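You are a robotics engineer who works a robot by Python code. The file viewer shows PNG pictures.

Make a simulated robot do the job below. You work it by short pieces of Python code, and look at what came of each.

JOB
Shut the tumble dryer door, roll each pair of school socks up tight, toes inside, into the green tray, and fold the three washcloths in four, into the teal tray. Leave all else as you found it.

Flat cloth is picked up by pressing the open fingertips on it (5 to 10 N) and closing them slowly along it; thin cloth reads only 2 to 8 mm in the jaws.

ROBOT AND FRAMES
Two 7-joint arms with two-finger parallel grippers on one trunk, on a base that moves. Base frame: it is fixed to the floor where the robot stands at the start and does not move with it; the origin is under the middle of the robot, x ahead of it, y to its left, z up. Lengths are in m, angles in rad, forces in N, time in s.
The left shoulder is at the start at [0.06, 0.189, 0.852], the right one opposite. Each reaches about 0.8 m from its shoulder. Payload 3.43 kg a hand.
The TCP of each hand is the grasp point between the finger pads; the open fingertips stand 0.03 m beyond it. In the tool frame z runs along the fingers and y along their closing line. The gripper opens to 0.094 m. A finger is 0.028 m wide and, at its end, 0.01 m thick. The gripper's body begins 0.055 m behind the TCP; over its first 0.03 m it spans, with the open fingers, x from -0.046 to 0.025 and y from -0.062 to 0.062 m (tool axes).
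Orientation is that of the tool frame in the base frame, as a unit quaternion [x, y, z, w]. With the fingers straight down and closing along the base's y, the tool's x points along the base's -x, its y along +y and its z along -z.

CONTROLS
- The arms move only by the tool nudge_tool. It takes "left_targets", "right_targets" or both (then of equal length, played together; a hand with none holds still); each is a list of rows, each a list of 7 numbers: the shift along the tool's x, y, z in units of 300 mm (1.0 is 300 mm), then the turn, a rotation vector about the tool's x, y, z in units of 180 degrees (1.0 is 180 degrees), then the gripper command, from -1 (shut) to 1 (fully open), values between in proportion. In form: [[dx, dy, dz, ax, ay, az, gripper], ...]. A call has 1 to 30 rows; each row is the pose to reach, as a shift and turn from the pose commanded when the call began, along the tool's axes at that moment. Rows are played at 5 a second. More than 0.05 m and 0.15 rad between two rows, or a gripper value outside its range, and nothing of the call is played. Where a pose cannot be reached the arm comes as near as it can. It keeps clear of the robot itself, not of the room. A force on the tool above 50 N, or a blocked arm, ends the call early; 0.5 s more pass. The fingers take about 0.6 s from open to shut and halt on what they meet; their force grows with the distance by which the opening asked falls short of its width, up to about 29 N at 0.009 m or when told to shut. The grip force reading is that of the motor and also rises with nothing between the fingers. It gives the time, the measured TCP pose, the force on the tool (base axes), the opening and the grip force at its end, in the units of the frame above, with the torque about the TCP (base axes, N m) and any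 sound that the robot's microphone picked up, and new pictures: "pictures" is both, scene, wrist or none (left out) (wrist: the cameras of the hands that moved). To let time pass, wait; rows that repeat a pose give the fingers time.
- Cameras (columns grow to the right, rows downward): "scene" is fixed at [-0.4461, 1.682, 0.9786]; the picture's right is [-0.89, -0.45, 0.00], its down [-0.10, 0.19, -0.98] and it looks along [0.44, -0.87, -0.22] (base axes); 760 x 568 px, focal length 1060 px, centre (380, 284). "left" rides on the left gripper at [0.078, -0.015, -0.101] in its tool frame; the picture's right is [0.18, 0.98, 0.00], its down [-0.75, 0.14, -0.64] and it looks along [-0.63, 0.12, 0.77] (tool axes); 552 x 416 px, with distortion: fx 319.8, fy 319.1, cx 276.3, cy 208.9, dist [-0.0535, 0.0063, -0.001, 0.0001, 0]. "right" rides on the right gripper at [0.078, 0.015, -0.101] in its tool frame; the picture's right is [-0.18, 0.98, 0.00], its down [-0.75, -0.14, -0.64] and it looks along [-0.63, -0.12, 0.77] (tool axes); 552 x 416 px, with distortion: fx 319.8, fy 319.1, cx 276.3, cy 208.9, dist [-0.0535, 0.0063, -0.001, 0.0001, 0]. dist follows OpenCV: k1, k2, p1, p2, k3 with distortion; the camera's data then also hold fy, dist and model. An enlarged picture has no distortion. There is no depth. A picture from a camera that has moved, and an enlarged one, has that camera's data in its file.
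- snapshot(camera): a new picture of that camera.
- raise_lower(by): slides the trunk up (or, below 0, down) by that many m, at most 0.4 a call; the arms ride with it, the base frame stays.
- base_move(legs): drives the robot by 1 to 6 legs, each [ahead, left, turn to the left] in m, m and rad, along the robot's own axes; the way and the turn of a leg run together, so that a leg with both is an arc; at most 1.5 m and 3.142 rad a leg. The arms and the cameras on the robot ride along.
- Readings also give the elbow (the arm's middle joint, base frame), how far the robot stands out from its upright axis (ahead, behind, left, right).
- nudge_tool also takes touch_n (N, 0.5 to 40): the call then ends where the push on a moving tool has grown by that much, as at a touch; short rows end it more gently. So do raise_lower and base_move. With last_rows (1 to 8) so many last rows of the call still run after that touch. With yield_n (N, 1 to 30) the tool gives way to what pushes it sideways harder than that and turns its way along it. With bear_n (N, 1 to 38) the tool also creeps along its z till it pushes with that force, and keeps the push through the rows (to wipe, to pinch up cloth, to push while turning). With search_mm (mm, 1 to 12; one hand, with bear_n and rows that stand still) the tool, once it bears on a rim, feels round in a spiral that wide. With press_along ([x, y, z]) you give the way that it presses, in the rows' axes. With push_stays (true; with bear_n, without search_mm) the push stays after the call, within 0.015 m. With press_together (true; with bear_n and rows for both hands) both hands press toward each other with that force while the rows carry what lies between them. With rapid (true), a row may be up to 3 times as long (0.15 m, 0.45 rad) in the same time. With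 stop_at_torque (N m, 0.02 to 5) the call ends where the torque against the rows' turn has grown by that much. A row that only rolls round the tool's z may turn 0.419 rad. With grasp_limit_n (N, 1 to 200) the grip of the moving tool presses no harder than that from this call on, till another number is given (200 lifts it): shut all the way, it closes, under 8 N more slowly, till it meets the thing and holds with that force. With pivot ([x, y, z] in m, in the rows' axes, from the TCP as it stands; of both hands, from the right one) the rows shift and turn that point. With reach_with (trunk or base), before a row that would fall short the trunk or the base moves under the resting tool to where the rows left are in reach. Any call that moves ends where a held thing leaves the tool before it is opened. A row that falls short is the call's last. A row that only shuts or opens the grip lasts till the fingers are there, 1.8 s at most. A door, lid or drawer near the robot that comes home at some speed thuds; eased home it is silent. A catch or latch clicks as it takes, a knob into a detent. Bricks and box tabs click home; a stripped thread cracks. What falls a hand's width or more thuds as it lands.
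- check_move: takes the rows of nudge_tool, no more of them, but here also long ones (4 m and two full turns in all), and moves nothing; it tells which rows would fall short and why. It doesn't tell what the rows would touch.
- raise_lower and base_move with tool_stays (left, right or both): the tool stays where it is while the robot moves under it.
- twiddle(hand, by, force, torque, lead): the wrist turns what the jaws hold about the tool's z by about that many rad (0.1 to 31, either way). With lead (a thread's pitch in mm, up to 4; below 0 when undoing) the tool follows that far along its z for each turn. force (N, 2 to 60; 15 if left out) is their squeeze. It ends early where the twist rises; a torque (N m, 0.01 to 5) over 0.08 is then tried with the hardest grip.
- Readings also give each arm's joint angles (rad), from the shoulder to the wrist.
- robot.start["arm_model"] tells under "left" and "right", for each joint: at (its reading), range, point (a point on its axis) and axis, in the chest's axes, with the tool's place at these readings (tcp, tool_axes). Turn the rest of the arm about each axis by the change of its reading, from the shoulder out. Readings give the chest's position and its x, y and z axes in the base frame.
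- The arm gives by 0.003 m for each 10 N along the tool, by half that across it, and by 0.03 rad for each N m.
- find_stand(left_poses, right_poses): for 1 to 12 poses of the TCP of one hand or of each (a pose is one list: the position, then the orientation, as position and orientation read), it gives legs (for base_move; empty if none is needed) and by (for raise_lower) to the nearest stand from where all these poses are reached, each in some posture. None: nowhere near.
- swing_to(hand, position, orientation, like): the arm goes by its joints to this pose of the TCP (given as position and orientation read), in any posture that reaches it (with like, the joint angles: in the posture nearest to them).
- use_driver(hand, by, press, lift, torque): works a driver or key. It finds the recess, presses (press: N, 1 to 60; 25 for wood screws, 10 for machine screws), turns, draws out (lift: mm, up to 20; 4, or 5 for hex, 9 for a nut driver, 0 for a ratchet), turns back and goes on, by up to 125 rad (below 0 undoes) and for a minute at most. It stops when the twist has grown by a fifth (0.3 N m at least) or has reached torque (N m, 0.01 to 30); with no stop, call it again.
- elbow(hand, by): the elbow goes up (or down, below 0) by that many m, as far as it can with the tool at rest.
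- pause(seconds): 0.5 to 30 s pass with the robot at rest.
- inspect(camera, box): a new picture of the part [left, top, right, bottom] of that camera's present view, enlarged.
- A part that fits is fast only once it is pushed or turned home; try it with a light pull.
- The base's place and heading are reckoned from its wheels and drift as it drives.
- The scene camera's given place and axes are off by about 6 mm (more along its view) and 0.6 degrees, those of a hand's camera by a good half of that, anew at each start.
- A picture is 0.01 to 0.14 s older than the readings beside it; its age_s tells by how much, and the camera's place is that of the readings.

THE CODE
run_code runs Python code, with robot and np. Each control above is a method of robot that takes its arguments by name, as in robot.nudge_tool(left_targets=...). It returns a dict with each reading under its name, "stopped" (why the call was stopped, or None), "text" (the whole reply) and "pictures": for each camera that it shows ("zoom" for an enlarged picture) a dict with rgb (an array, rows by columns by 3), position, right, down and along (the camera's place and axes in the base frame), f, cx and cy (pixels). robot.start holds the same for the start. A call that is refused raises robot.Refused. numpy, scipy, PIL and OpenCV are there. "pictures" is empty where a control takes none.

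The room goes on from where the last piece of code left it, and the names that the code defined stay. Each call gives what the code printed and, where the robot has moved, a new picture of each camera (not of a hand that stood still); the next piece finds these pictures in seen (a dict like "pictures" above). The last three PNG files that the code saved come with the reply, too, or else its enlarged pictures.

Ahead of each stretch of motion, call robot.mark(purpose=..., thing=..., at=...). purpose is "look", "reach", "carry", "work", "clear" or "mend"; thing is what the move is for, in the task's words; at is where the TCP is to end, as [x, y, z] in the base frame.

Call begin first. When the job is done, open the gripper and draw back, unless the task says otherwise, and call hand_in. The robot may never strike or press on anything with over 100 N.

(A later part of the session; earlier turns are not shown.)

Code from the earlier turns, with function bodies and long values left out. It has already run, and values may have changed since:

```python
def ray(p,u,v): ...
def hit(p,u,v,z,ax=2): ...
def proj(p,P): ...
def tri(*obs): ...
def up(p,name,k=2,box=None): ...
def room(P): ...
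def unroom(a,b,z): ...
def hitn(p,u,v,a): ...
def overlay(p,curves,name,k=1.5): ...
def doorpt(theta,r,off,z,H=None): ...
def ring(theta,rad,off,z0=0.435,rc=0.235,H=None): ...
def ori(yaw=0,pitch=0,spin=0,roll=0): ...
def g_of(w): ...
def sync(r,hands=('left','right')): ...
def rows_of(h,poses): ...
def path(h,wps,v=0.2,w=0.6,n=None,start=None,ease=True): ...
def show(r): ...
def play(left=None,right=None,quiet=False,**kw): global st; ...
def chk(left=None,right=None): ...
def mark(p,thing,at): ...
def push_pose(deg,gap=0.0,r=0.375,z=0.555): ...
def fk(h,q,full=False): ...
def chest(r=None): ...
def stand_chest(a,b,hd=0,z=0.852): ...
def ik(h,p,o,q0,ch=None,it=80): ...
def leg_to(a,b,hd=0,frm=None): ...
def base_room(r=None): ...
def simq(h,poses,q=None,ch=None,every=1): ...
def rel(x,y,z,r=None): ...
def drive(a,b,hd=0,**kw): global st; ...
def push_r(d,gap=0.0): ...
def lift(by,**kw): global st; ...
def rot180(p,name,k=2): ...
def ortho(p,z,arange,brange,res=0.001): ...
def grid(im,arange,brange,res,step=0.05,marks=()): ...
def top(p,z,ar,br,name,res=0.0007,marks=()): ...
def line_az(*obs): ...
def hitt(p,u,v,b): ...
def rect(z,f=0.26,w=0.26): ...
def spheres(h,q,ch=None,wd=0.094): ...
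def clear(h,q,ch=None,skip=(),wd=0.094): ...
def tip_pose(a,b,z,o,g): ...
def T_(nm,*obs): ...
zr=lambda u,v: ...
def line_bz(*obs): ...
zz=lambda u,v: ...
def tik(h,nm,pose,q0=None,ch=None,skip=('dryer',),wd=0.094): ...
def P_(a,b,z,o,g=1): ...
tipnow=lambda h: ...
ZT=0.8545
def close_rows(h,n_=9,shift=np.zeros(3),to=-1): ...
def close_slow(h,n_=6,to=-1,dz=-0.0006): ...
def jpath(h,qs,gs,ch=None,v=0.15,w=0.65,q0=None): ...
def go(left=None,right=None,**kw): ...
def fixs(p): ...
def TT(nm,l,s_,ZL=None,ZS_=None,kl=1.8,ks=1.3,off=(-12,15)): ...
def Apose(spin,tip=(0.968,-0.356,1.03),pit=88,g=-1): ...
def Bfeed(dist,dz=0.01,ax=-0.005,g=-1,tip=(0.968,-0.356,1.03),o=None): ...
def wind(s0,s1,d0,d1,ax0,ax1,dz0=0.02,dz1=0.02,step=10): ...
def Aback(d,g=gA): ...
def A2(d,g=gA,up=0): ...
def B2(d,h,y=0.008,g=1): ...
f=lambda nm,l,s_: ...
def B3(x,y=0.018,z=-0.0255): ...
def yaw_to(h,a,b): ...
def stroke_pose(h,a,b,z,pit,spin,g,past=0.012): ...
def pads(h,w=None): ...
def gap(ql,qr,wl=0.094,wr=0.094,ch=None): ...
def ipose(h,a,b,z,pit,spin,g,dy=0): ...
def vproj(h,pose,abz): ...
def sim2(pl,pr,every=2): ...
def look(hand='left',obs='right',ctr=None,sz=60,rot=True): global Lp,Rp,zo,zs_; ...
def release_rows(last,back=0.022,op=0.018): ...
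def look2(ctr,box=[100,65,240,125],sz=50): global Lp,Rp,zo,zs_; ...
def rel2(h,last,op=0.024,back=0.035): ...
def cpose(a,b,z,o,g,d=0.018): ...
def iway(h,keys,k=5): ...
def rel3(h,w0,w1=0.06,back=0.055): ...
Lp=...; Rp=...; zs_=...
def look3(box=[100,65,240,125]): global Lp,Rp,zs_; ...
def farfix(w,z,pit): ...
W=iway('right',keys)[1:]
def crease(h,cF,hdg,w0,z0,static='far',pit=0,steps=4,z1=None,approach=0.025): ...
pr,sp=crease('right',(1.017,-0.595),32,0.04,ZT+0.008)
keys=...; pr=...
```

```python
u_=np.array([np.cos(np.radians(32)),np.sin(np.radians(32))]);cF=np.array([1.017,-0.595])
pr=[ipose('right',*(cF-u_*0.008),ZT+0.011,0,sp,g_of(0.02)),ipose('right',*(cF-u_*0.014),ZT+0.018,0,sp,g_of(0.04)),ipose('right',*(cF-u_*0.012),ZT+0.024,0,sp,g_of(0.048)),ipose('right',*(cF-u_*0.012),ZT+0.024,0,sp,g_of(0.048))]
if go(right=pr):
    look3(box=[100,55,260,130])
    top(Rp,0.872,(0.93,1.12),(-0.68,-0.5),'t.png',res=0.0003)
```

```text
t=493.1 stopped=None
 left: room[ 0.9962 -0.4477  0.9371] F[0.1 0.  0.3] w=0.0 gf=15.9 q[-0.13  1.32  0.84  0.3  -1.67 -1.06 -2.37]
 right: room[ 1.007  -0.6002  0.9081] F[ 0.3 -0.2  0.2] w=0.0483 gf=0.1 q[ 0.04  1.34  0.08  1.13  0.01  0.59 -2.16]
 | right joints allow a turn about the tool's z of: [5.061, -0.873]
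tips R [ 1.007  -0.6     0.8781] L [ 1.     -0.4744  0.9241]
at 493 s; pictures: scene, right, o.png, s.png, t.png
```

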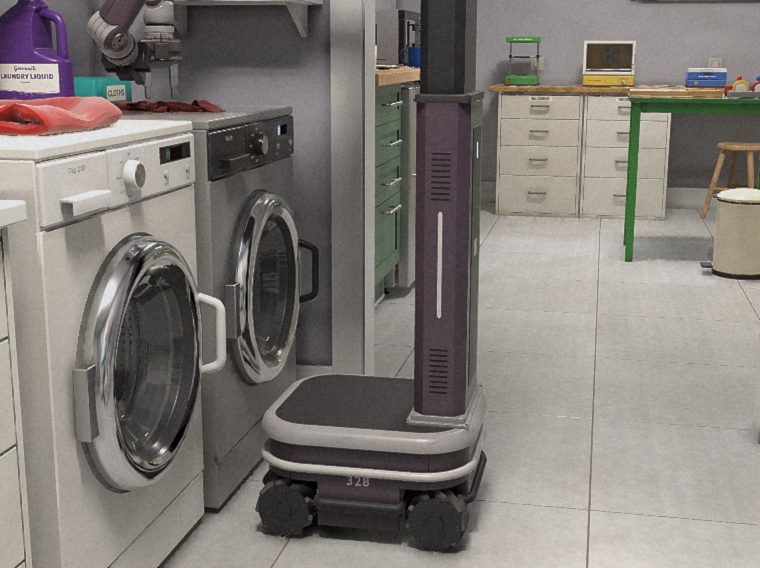

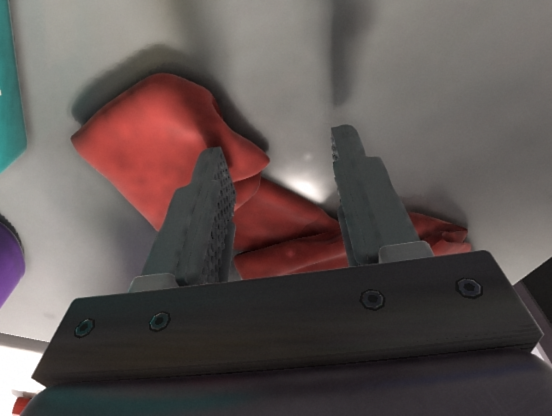

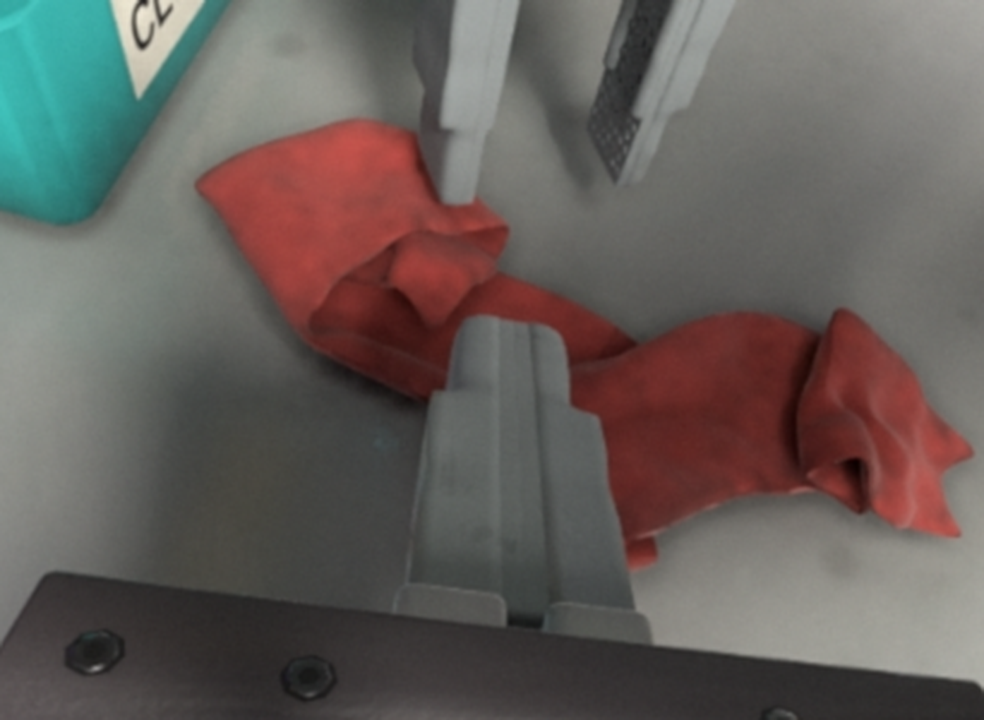

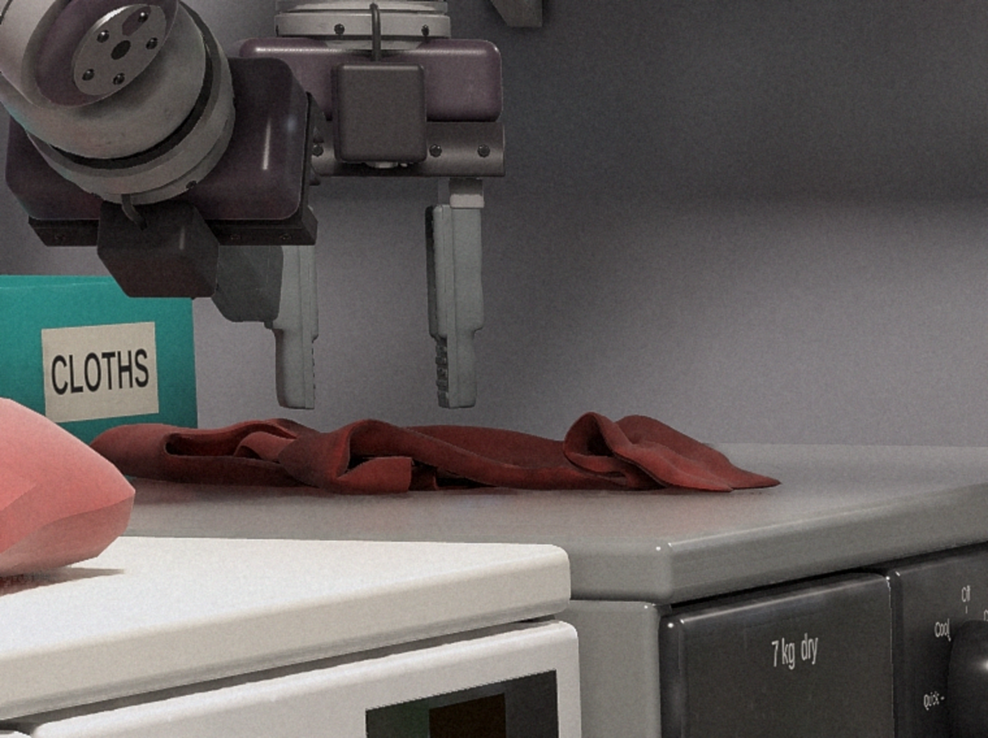

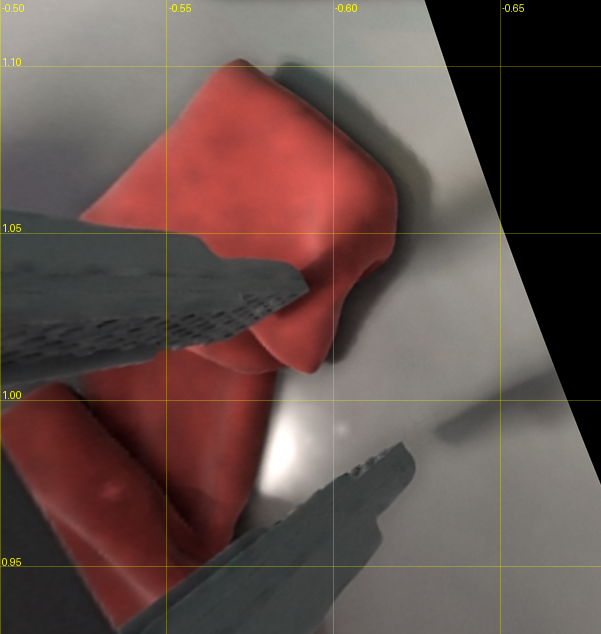

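```python
c=(1.0325,-0.5965);sp=90+52-yaw_to('right',*c)
pr=path('right',[ipose('right',*c,ZT+0.028,0,sp,g_of(0.046)),ipose('right',*c,ZT+0.012,0,sp,g_of(0.046))],v=0.08)
go(right=pr,quiet=True)
go(right=path('right',[ipose('right',*c,ZT+0.002,0,sp,g_of(0.046))],n=2),touch_n=4,quiet=True);print(tipnow('right'))
go(right=close_slow('right',4,-1,-0.001))
look3(box=[100,55,260,130])
```

```text
[ 1.0335 -0.5955  0.859 ]
t=498.4 stopped=None
 left: room[ 0.996  -0.4475  0.9372] F[0.2 0.1 0.3] w=0.0 gf=16.0 q[-0.13  1.32  0.84  0.3  -1.67 -1.06 -2.37]
 right: room[ 1.0328 -0.595   0.8891] F[ 0.6 -0.4  4.8] w=0.0048 gf=29.4 q[ 0.02  1.51  0.01  0.91  0.    0.7  -2.5 ]
 | right joints allow a turn about the tool's z of: [5.411, -0.524]
tips R [ 1.0329 -0.595   0.8591] L [ 0.9998 -0.4743  0.9242]
at 498 s; pictures: scene, right, h.png, o.png, s.png
```

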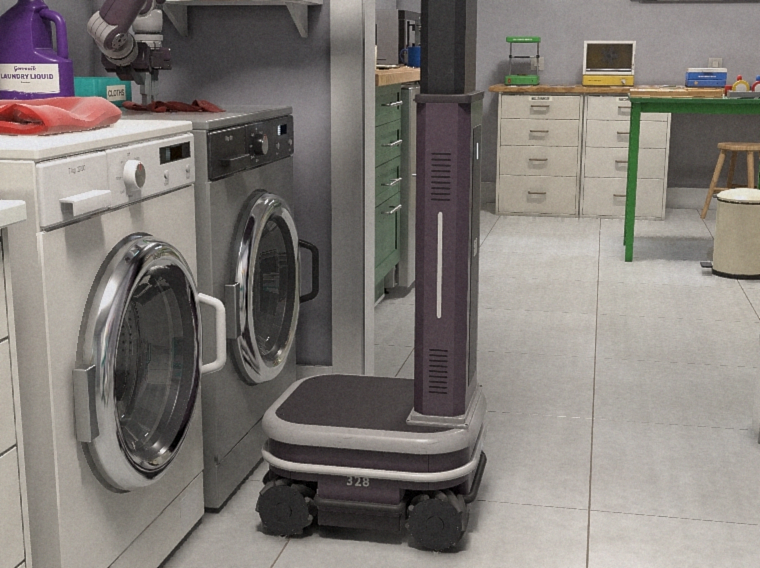

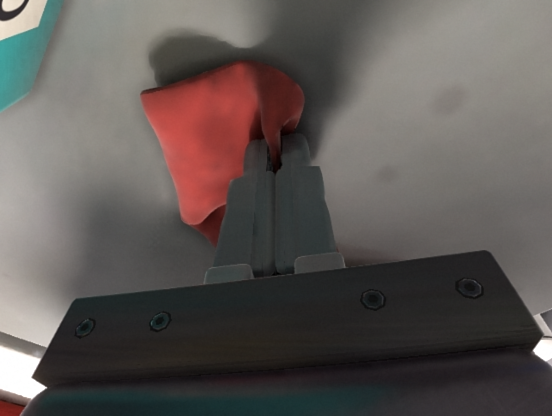

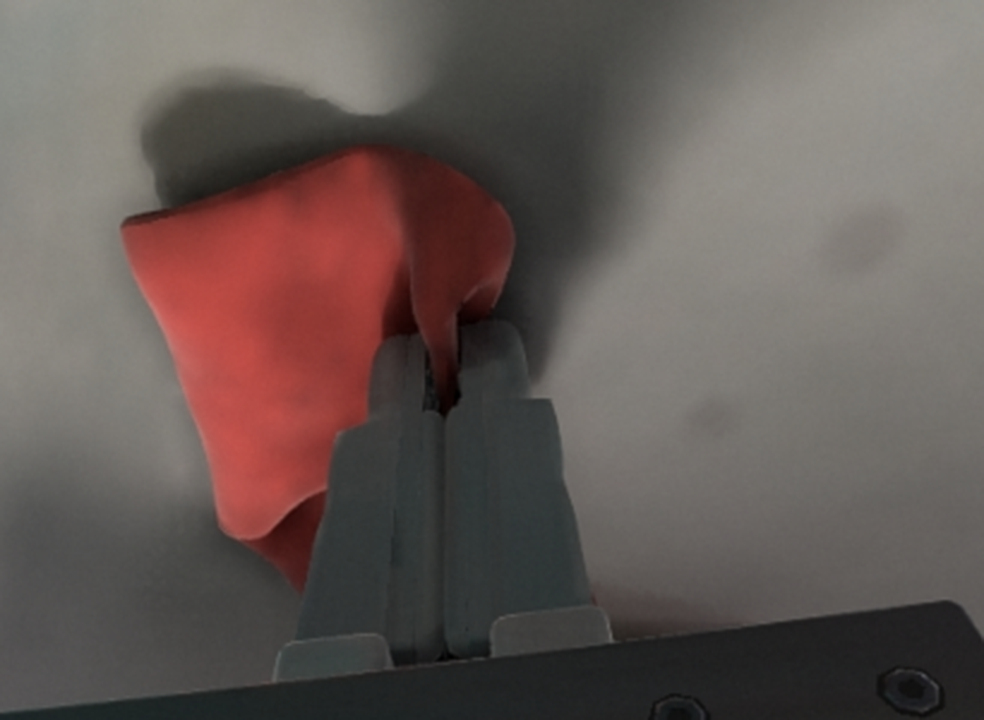

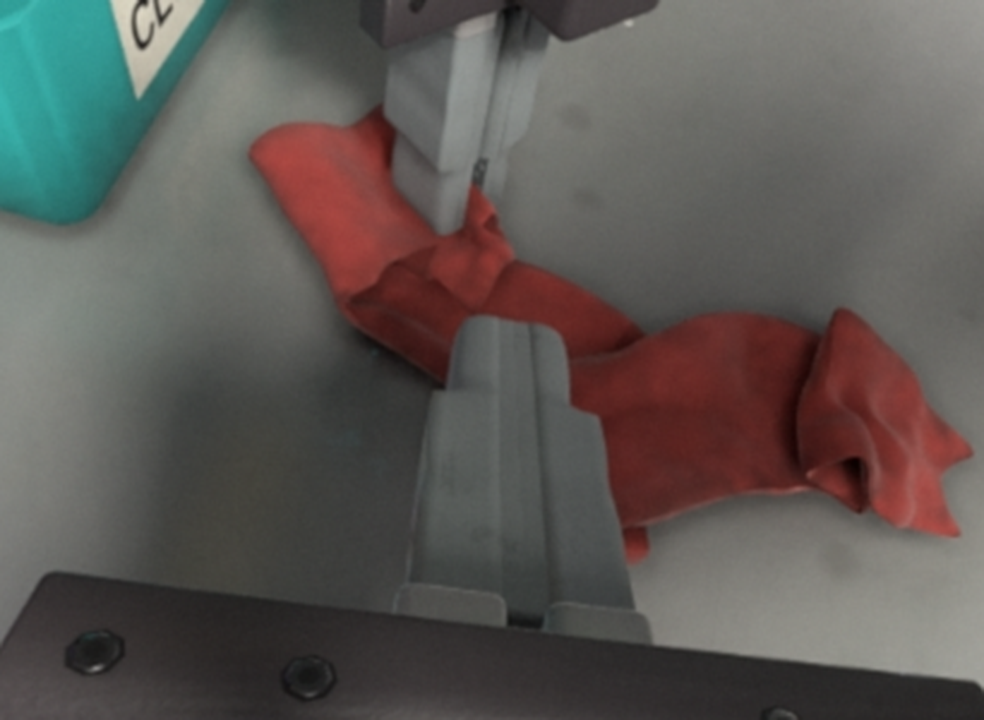

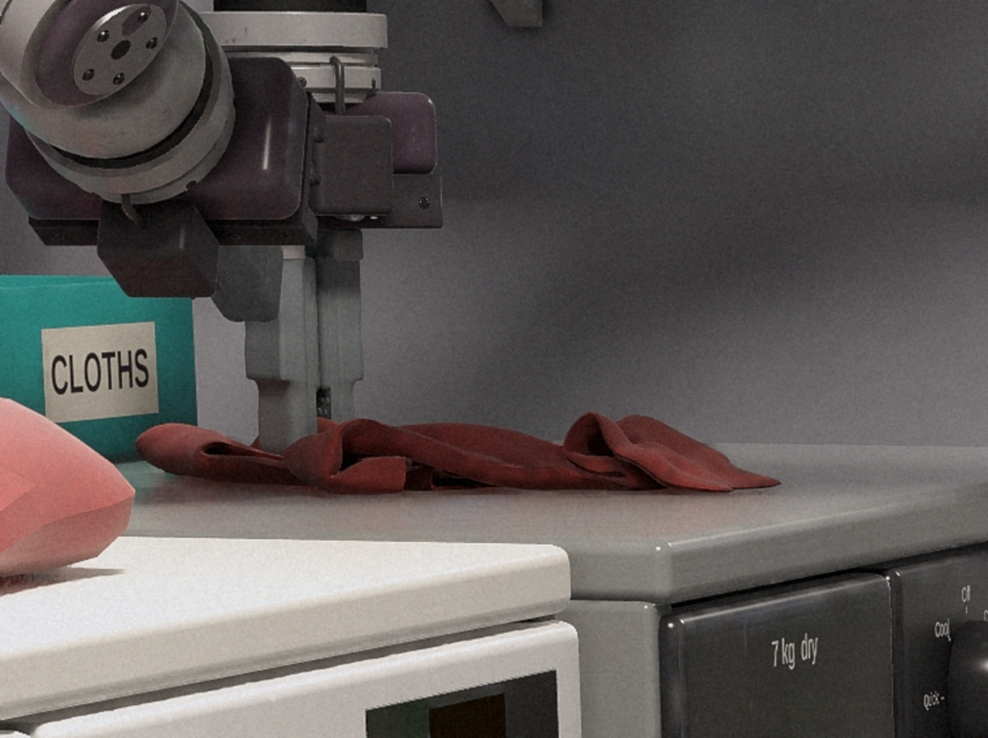

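```python
tp=tipnow('right')
keys=[(tp[0],tp[1],tp[2],0,sp,-1,0),(1.015,-0.607,ZT+0.055,0,sp-4,-1,0),(0.96,-0.627,ZT+0.075,-8,122,-1,0),(0.895,-0.638,ZT+0.058,-20,112,-1,0)]
pr=path('right',iway('right',keys)[1:],v=0.09,w=0.55);sim2(None,pr,3)
if go(right=pr):
    look3(box=[100,55,260,130]);up(Rp,'h.png',1.8)
```

```text
0 [-0.13  1.32  0.84  0.3  -1.67 -1.06 -2.37] 0 [ 0.03  1.48  0.01  0.93  0.    0.72 -2.5 ] 0.0 (0.072, 'fing', 'body') {} {}
3 [-0.13  1.32  0.84  0.3  -1.67 -1.06 -2.37] 0 [ 0.05  1.3   0.06  1.12 -0.    0.66 -2.44] 0.0 (0.094, 'fing', 'fing') {} {}
6 [-0.13  1.32  0.84  0.3  -1.67 -1.06 -2.37] 0 [ 0.09  1.18  0.1   1.27 -0.    0.7  -2.17] 0.0 (0.128, 'fing', 'body') {} {'shelf': (0.039, 'cam')}
9 [-0.13  1.32  0.84  0.3  -1.67 -1.06 -2.37] 0 [ 0.13  1.17  0.12  1.32 -0.    0.8  -2.  ] 0.0 (0.127, 'fing', 'body') {} {'shelf': (0.037, 'cam')}
11 [-0.13  1.32  0.84  0.3  -1.67 -1.06 -2.37] 0 [ 0.14  1.2   0.13  1.31 -0.    0.84 -1.96] 0.0 (0.124, 'fing', 'body') {} {'shelf': (0.047, 'cam')}
t=501.3 stopped=None
 left: room[ 0.9963 -0.4479  0.937 ] F[0.3 0.1 0.3] w=0.0 gf=17.2 q[-0.13  1.32  0.84  0.3  -1.67 -1.06 -2.37]
 right: room[ 0.9045 -0.639   0.9414] F[ 0.2 -0.5  1.4] w=0.0045 gf=29.1 q[ 0.14  1.18  0.15  1.31 -0.01  0.84 -1.95]
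 | right joints allow a turn about the tool's z of: [4.887, -1.047]
tips R [ 0.8942 -0.6378  0.9133] L [ 1.0001 -0.4746  0.9239]
at 501 s; pictures: scene, right, o.png, s.png, h.png
```

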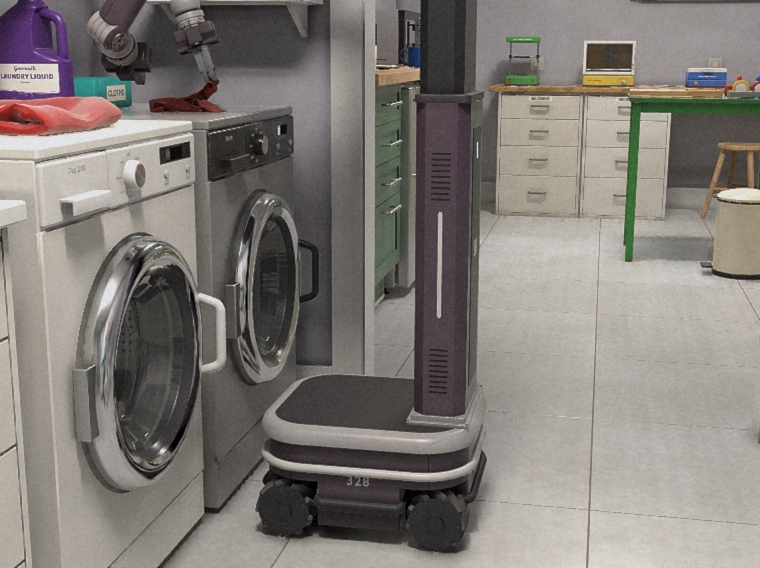

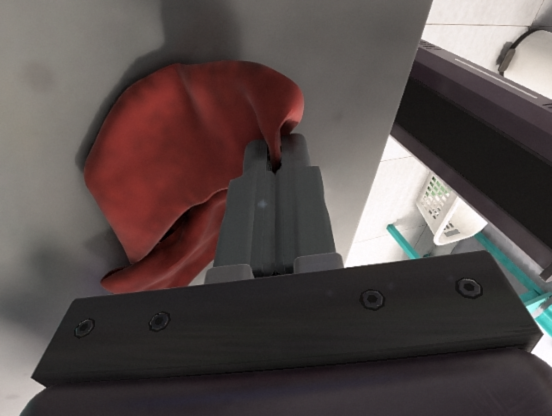

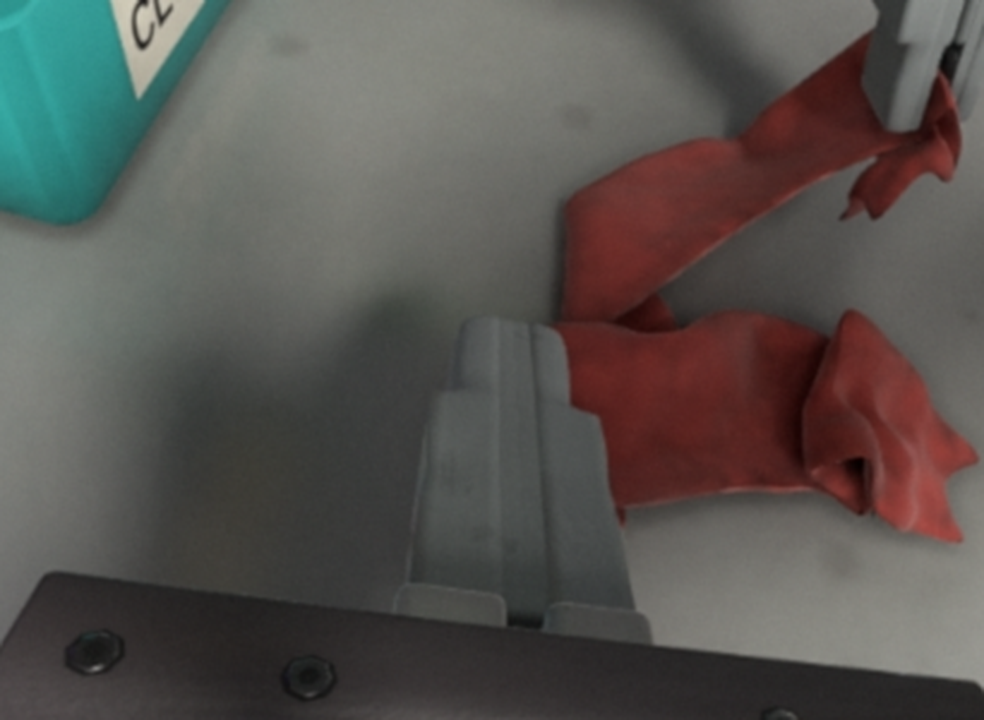

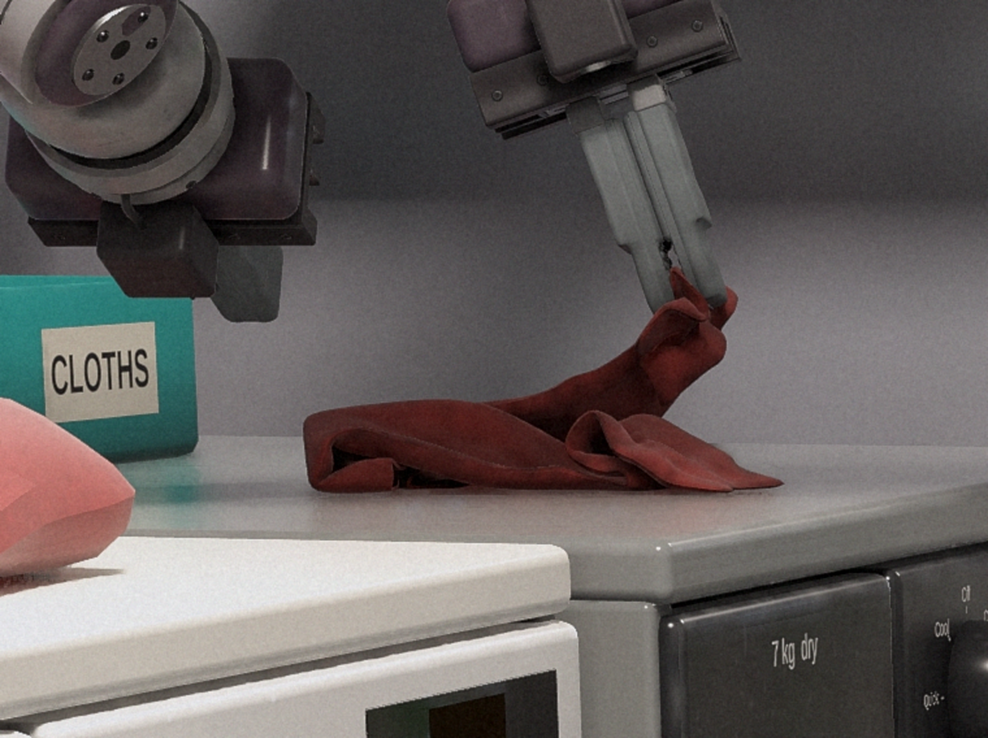

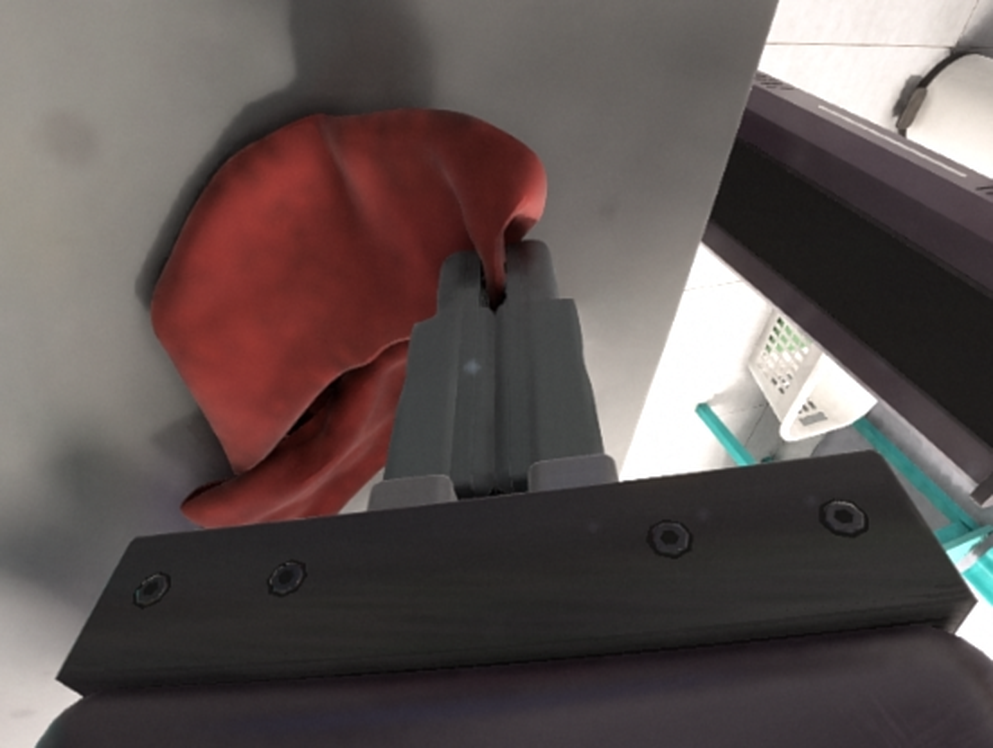

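```python
X=T_('prongA',(Lp,420.8,90.8),(fixs(zs_),655/1.3,412/1.3))
X=T_('prongB',(Lp,435.8,90.8),(fixs(zs_),662/1.3,412/1.3))
keys=[(0.894,-0.638,ZT+0.058,-20,112,-1,0),(0.85,-0.59,ZT+0.07,-24,100,-1,0),(0.815,-0.537,ZT+0.056,-28,92,-1,0)]
pr=path('right',iway('right',keys)[1:],v=0.08,w=0.55);sim2(None,pr,3)
if go(right=pr):
    look3(box=[140,60,280,130])
```

```text
prongA [ 0.8998 -0.6105  0.8794] [0.0005 0.0005]
prongB [ 0.893  -0.6073  0.8827] [0.0035 0.0035]
0 [-0.13  1.32  0.84  0.3  -1.67 -1.06 -2.37] 0 [ 0.13  1.17  0.16  1.34 -0.    0.84 -1.92] 0.0 (0.118, 'fing', 'body') {} {'shelf': (0.046, 'cam')}
3 [-0.13  1.32  0.84  0.3  -1.67 -1.06 -2.37] 0 [ 0.06  1.1   0.2   1.44 -0.    0.81 -1.79] 0.0 (0.093, 'fing', 'body') {} {}
6 [-0.13  1.32  0.84  0.3  -1.67 -1.06 -2.37] 0 [-0.06  1.08  0.23  1.49 -0.    0.79 -1.67] 0.0 (0.058, 'fing', 'body') {} {}
9 [-0.13  1.32  0.84  0.3  -1.67 -1.06 -2.37] 0 [-0.15  1.11  0.24  1.49  0.    0.79 -1.6 ] 0.0 (0.038, 'fing', 'body') {} {}
t=503.9 stopped=None
 left: room[ 0.9963 -0.4474  0.937 ] F[0.3 0.2 0.3] w=0.0 gf=16.4 q[-0.13  1.32  0.84  0.3  -1.67 -1.06 -2.37]
 right: room[ 0.8277 -0.5335  0.9373] F[ 1.  -0.8  1.7] w=0.0042 gf=29.2 q[-0.15  1.1   0.25  1.49  0.    0.8  -1.6 ]
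 | right joints allow a turn about the tool's z of: [4.538, -1.396]
tips R [ 0.8136 -0.5356  0.9109] L [ 1.0002 -0.4741  0.9239]
at 504 s; pictures: scene, right, h.png, o.png, s.png
```

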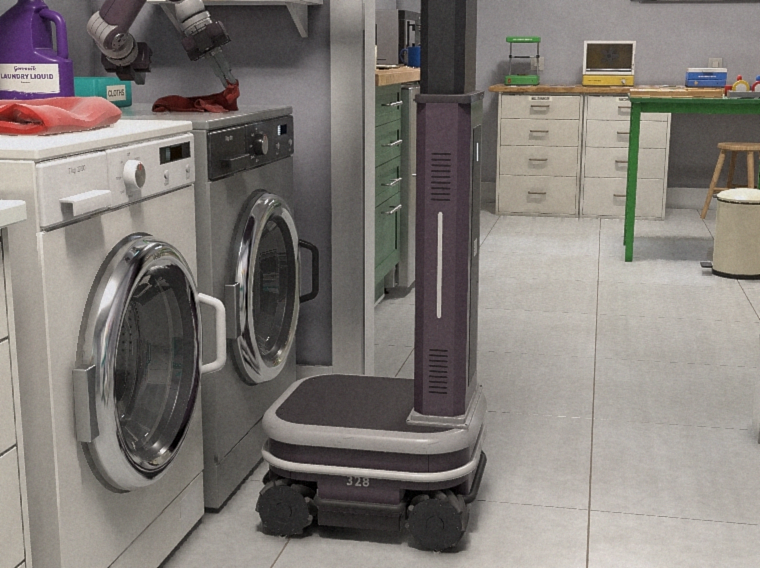

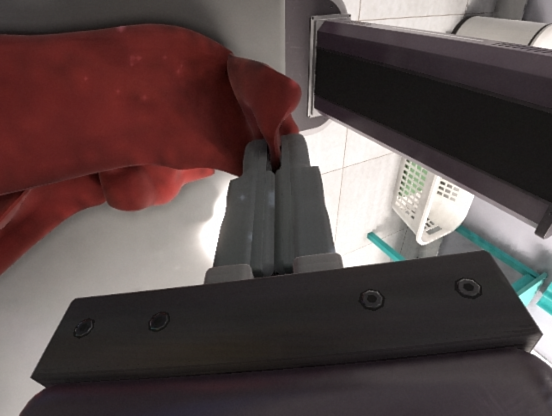

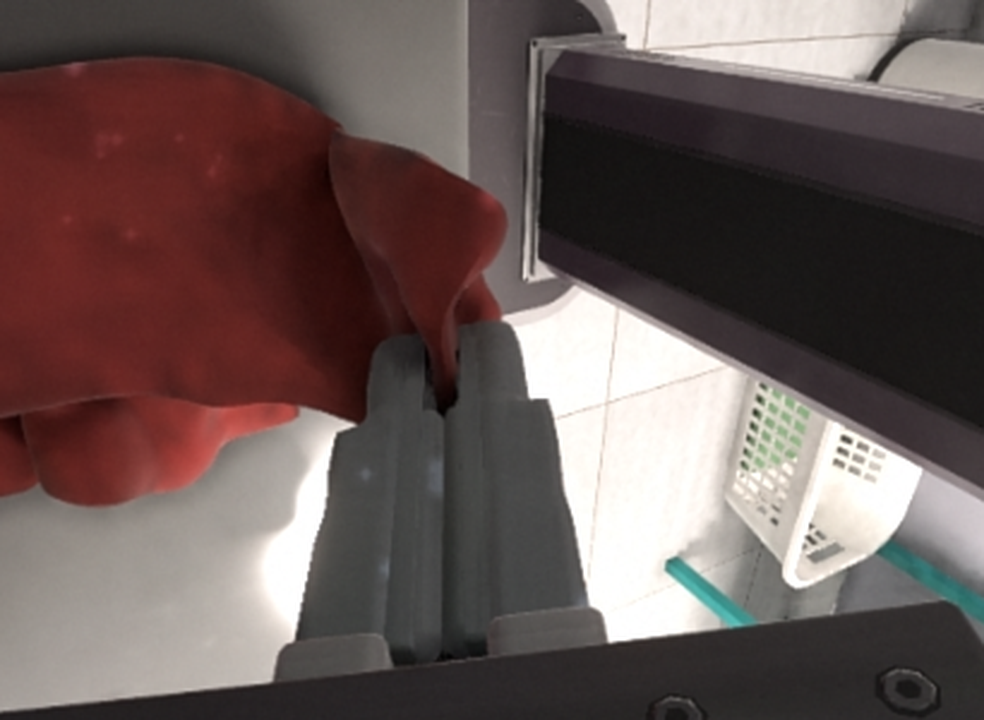

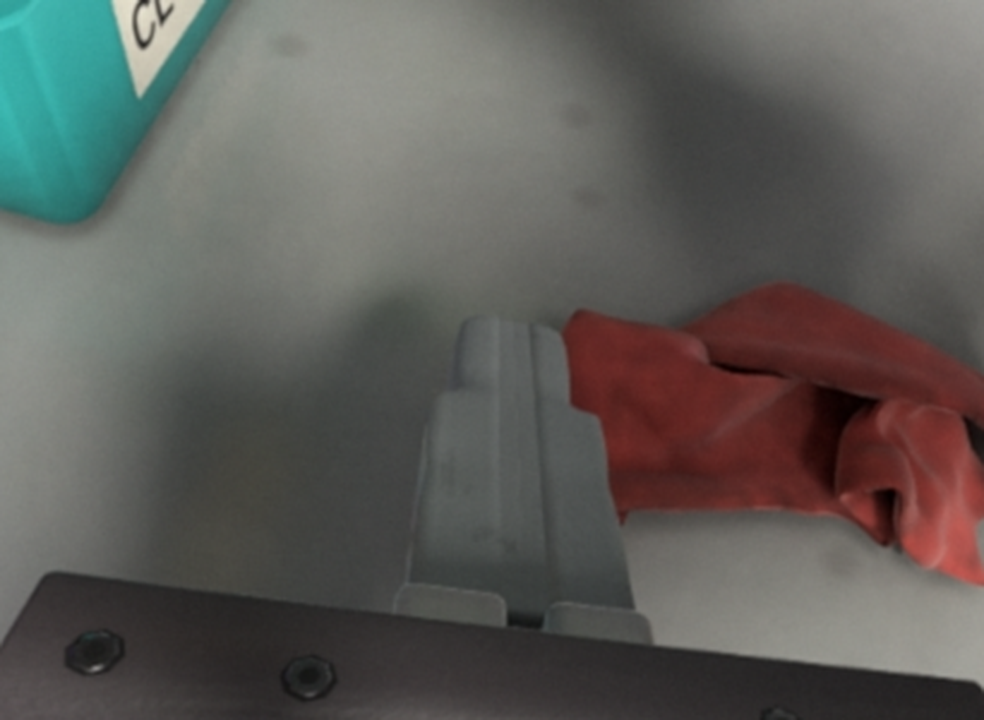

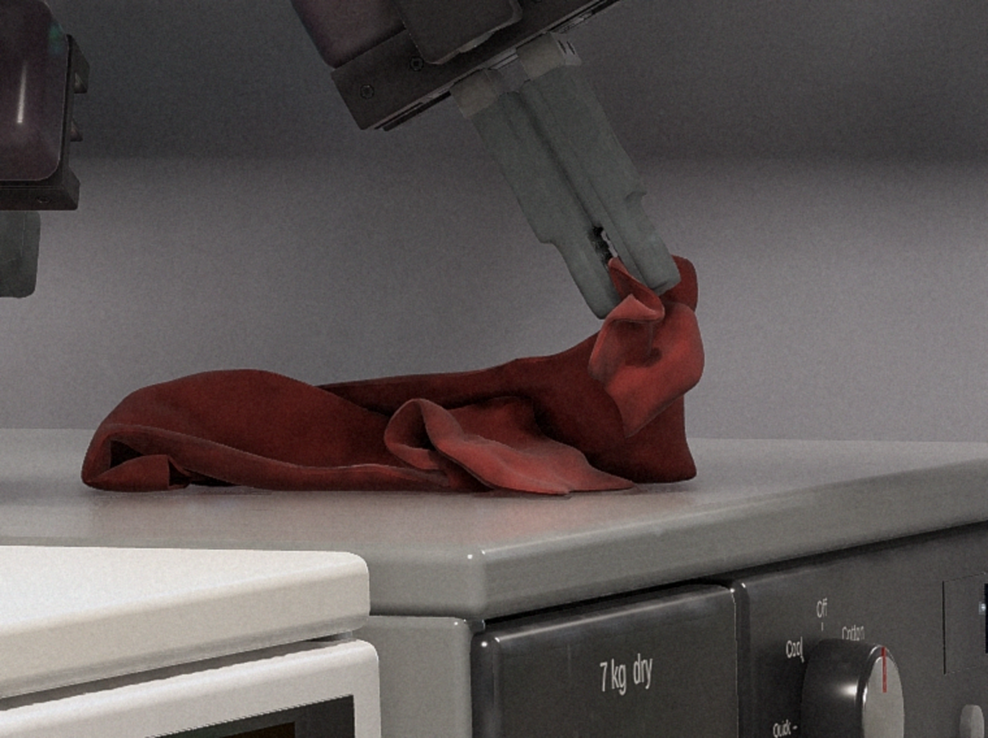

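```python
keys=[(0.814,-0.536,ZT+0.056,-28,92,-1,0),(0.812,-0.585,ZT+0.04,-30,104,-1,0),(0.83,-0.625,ZT+0.024,-28,116,-1,0),(0.848,-0.652,ZT+0.018,-22,122,-1,0)]
pr=path('right',iway('right',keys)[1:],v=0.08,w=0.55)
pr+=[ipose('right',0.848,-0.652,ZT+0.021,-18,122,g_of(0.02)),ipose('right',0.848,-0.652,ZT+0.026,-14,122,g_of(0.04)),ipose('right',0.848,-0.652,ZT+0.032,-10,121,g_of(0.05))]
keys=[(0.848,-0.652,ZT+0.032,-10,121,g_of(0.05),0),(0.848,-0.645,ZT+0.05,-4,115,g_of(0.05),0),(0.845,-0.61,ZT+0.065,0,100,g_of(0.04),0)]
pr+=path('right',iway('right',keys)[1:],v=0.1,w=0.55,start=pr[-1])
sim2(None,pr,3)
if go(right=pr):
    look3(box=[140,60,280,130]);up(Rp,'h.png',1.8)
    top(Rp,0.862,(0.76,1.04),(-0.72,-0.44),'t.png',res=0.0004)
```

```text
0 [-0.13  1.32  0.84  0.3  -1.67 -1.06 -2.37] 0 [-0.12  1.12  0.25  1.48  0.    0.8  -1.64] 0.0 (0.042, 'fing', 'body') {} {}
3 [-0.13  1.32  0.84  0.3  -1.67 -1.06 -2.37] 0 [-0.    1.16  0.24  1.44 -0.    0.82 -1.8 ] 0.0 (0.066, 'fing', 'body') {} {}
6 [-0.13  1.32  0.84  0.3  -1.67 -1.06 -2.37] 0 [ 0.13  1.23  0.22  1.36 -0.    0.82 -2.02] 0.0 (0.1, 'fing', 'body') {} {}
9 [-0.13  1.32  0.84  0.3  -1.67 -1.06 -2.37] 0 [ 0.2   1.22  0.23  1.36 -0.    0.72 -2.13] 0.0 (0.126, 'fing', 'body') {} {'shelf': (0.043, 'wrist')}
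12 [-0.13  1.32  0.84  0.3  -1.67 -1.06 -2.37] 0 [ 0.2   1.02  0.33  1.58 -0.    0.38 -2.11] 0.0 (0.132, 'fing', 'body') {} {}
15 [-0.13  1.32  0.84  0.3  -1.67 -1.06 -2.37] 0 [ 0.12  0.84  0.41  1.78  0.    0.12 -1.84] 0.0 (0.126, 'fing', 'body') {} {'shelf': (0.043, 'cam')}
16 [-0.13  1.32  0.84  0.3  -1.67 -1.06 -2.37] 0 [ 0.08  0.82  0.42  1.81  0.    0.09 -1.75] 0.0 (0.121, 'fing', 'body') {} {}
t=507.7 stopped=None
 left: room[ 0.9961 -0.4476  0.9371] F[0.3 0.1 0.1] w=0.0 gf=16.5 q[-0.13  1.32  0.84  0.3  -1.67 -1.06 -2.36]
 right: room[ 0.8441 -0.6092  0.9498] F[ 0.  -0.2  0.3] w=0.0405 gf=0.1 q[ 0.08  0.8   0.45  1.8  -0.05  0.09 -1.68]
 | right joints allow a turn about the tool's z of: [4.712, -1.396]
tips R [ 0.8441 -0.6093  0.9198] L [ 1.     -0.4743  0.924 ]
at 508 s; pictures: scene, right, s.png, h.png, t.png
```

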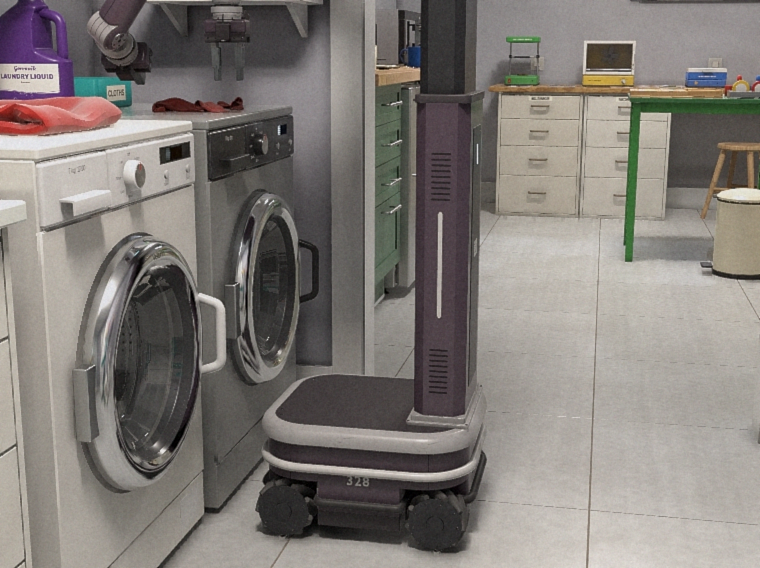

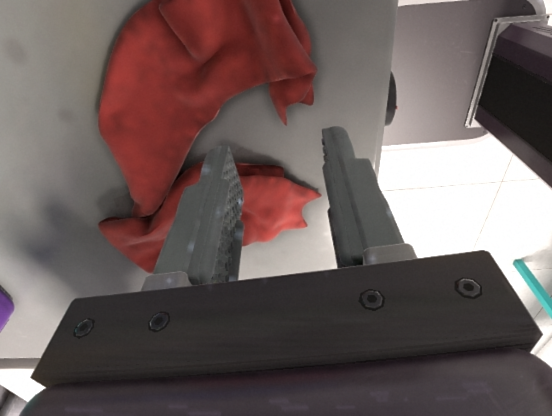

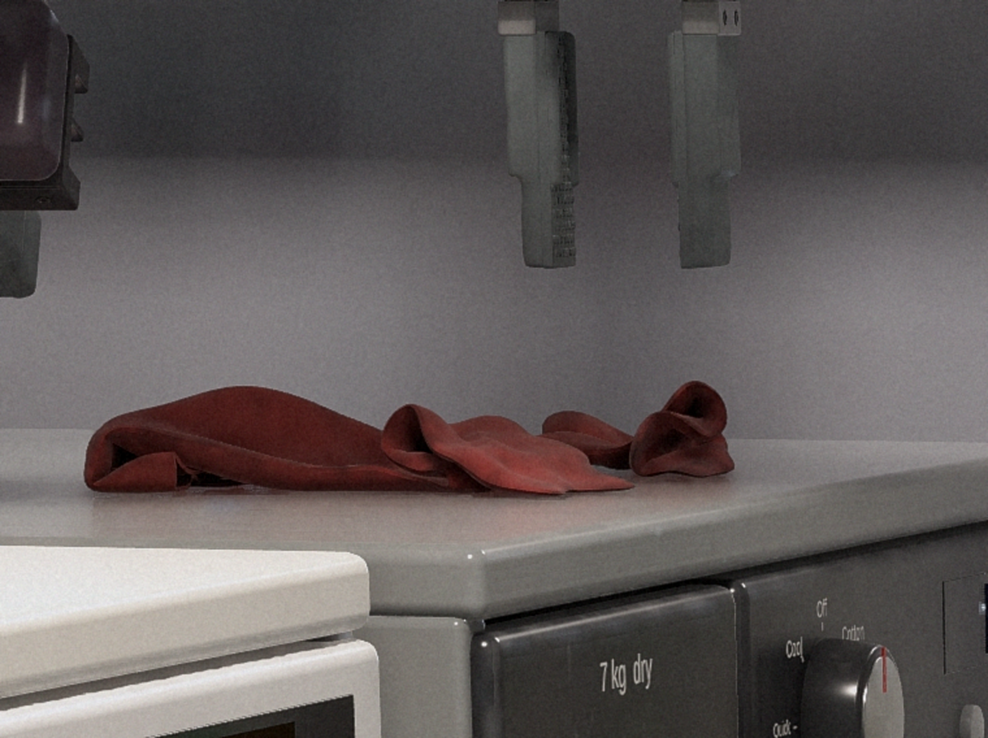

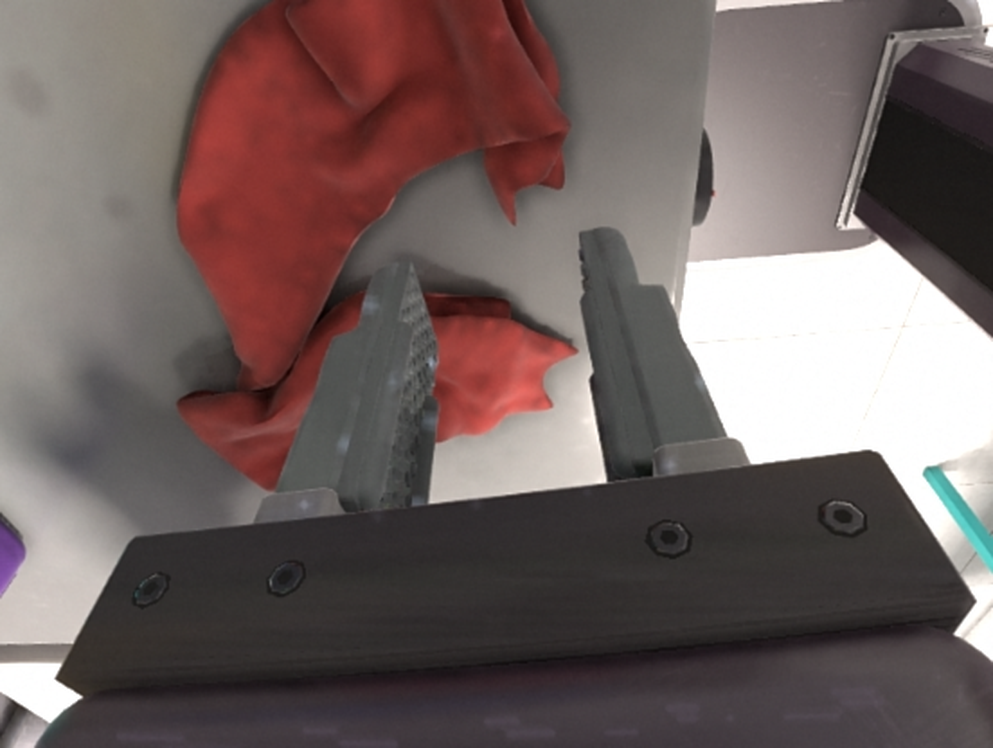

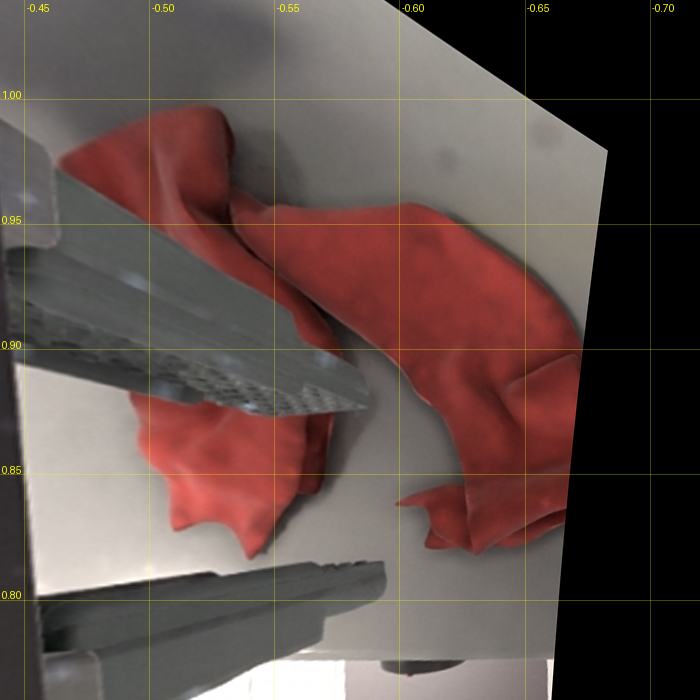

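```python
cF=np.array([0.832,-0.6245]);sp0=-yaw_to('right',*cF)
f=lambda w,z:ipose('right',cF[0],cF[1]+w/2,z,0,sp0,g_of(w))
pr=path('right',[ipose('right',0.836,-0.61,ZT+0.055,0,45,g_of(0.036)),f(0.034,ZT+0.032),f(0.034,ZT+0.012)],v=0.08,w=0.72)
sim2(None,pr,3)
mark('mend','red school socks',f(0.034,ZT+0.003)[0])
if go(right=pr):
    look3(box=[140,60,280,130])
```

```text
0 [-0.13  1.32  0.84  0.3  -1.67 -1.06 -2.36] 0 [ 0.08  0.81  0.45  1.79 -0.01  0.09 -1.66] 0.0 (0.123, 'fing', 'body') {} {}
3 [-0.13  1.32  0.84  0.3  -1.67 -1.06 -2.36] 0 [ 0.08  0.81  0.45  1.8   0.    0.08 -1.39] 0.0 (0.132, 'fing', 'body') {} {}
6 [-0.13  1.32  0.84  0.3  -1.67 -1.06 -2.36] 0 [ 0.08  0.82  0.45  1.81  0.01  0.06 -1.  ] 0.0 (0.14, 'fing', 'body') {} {}
9 [-0.13  1.32  0.84  0.3  -1.67 -1.06 -2.36] 0 [ 0.08  0.86  0.42  1.83  0.01  0.03 -0.58] 0.0 (0.124, 'fing', 'body') {} {}
12 [-0.13  1.32  0.84  0.3  -1.67 -1.06 -2.36] 0 [ 0.08  0.93  0.39  1.83  0.12 -0.   -0.32] 0.0 (0.11, 'fing', 'body') {} {}
15 [-0.13  1.32  0.84  0.3  -1.67 -1.06 -2.36] 0 [ 0.07  0.95  0.5   1.7   0.13 -0.01 -0.26] 0.0 (0.101, 'fing', 'body') {} {}
t=511.4 stopped=None
 left: room[ 0.9962 -0.4478  0.9371] F[ 0.3 -0.1  0.4] w=0.0 gf=15.9 q[-0.13  1.32  0.84  0.3  -1.67 -1.06 -2.36]
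 right: room[ 0.8317 -0.6066  0.8968] F[-0.1  0.   0.7] w=0.0345 gf=0.1 q[ 0.07  0.89  0.59  1.64 -0.07  0.02 -0.05]
 | right joints allow a turn about the tool's z of: [2.967, -5.76]
tips R [ 0.8315 -0.6067  0.8668] L [ 1.     -0.4745  0.924 ]
at 511 s; pictures: scene, right, h.png, o.png, s.png
```

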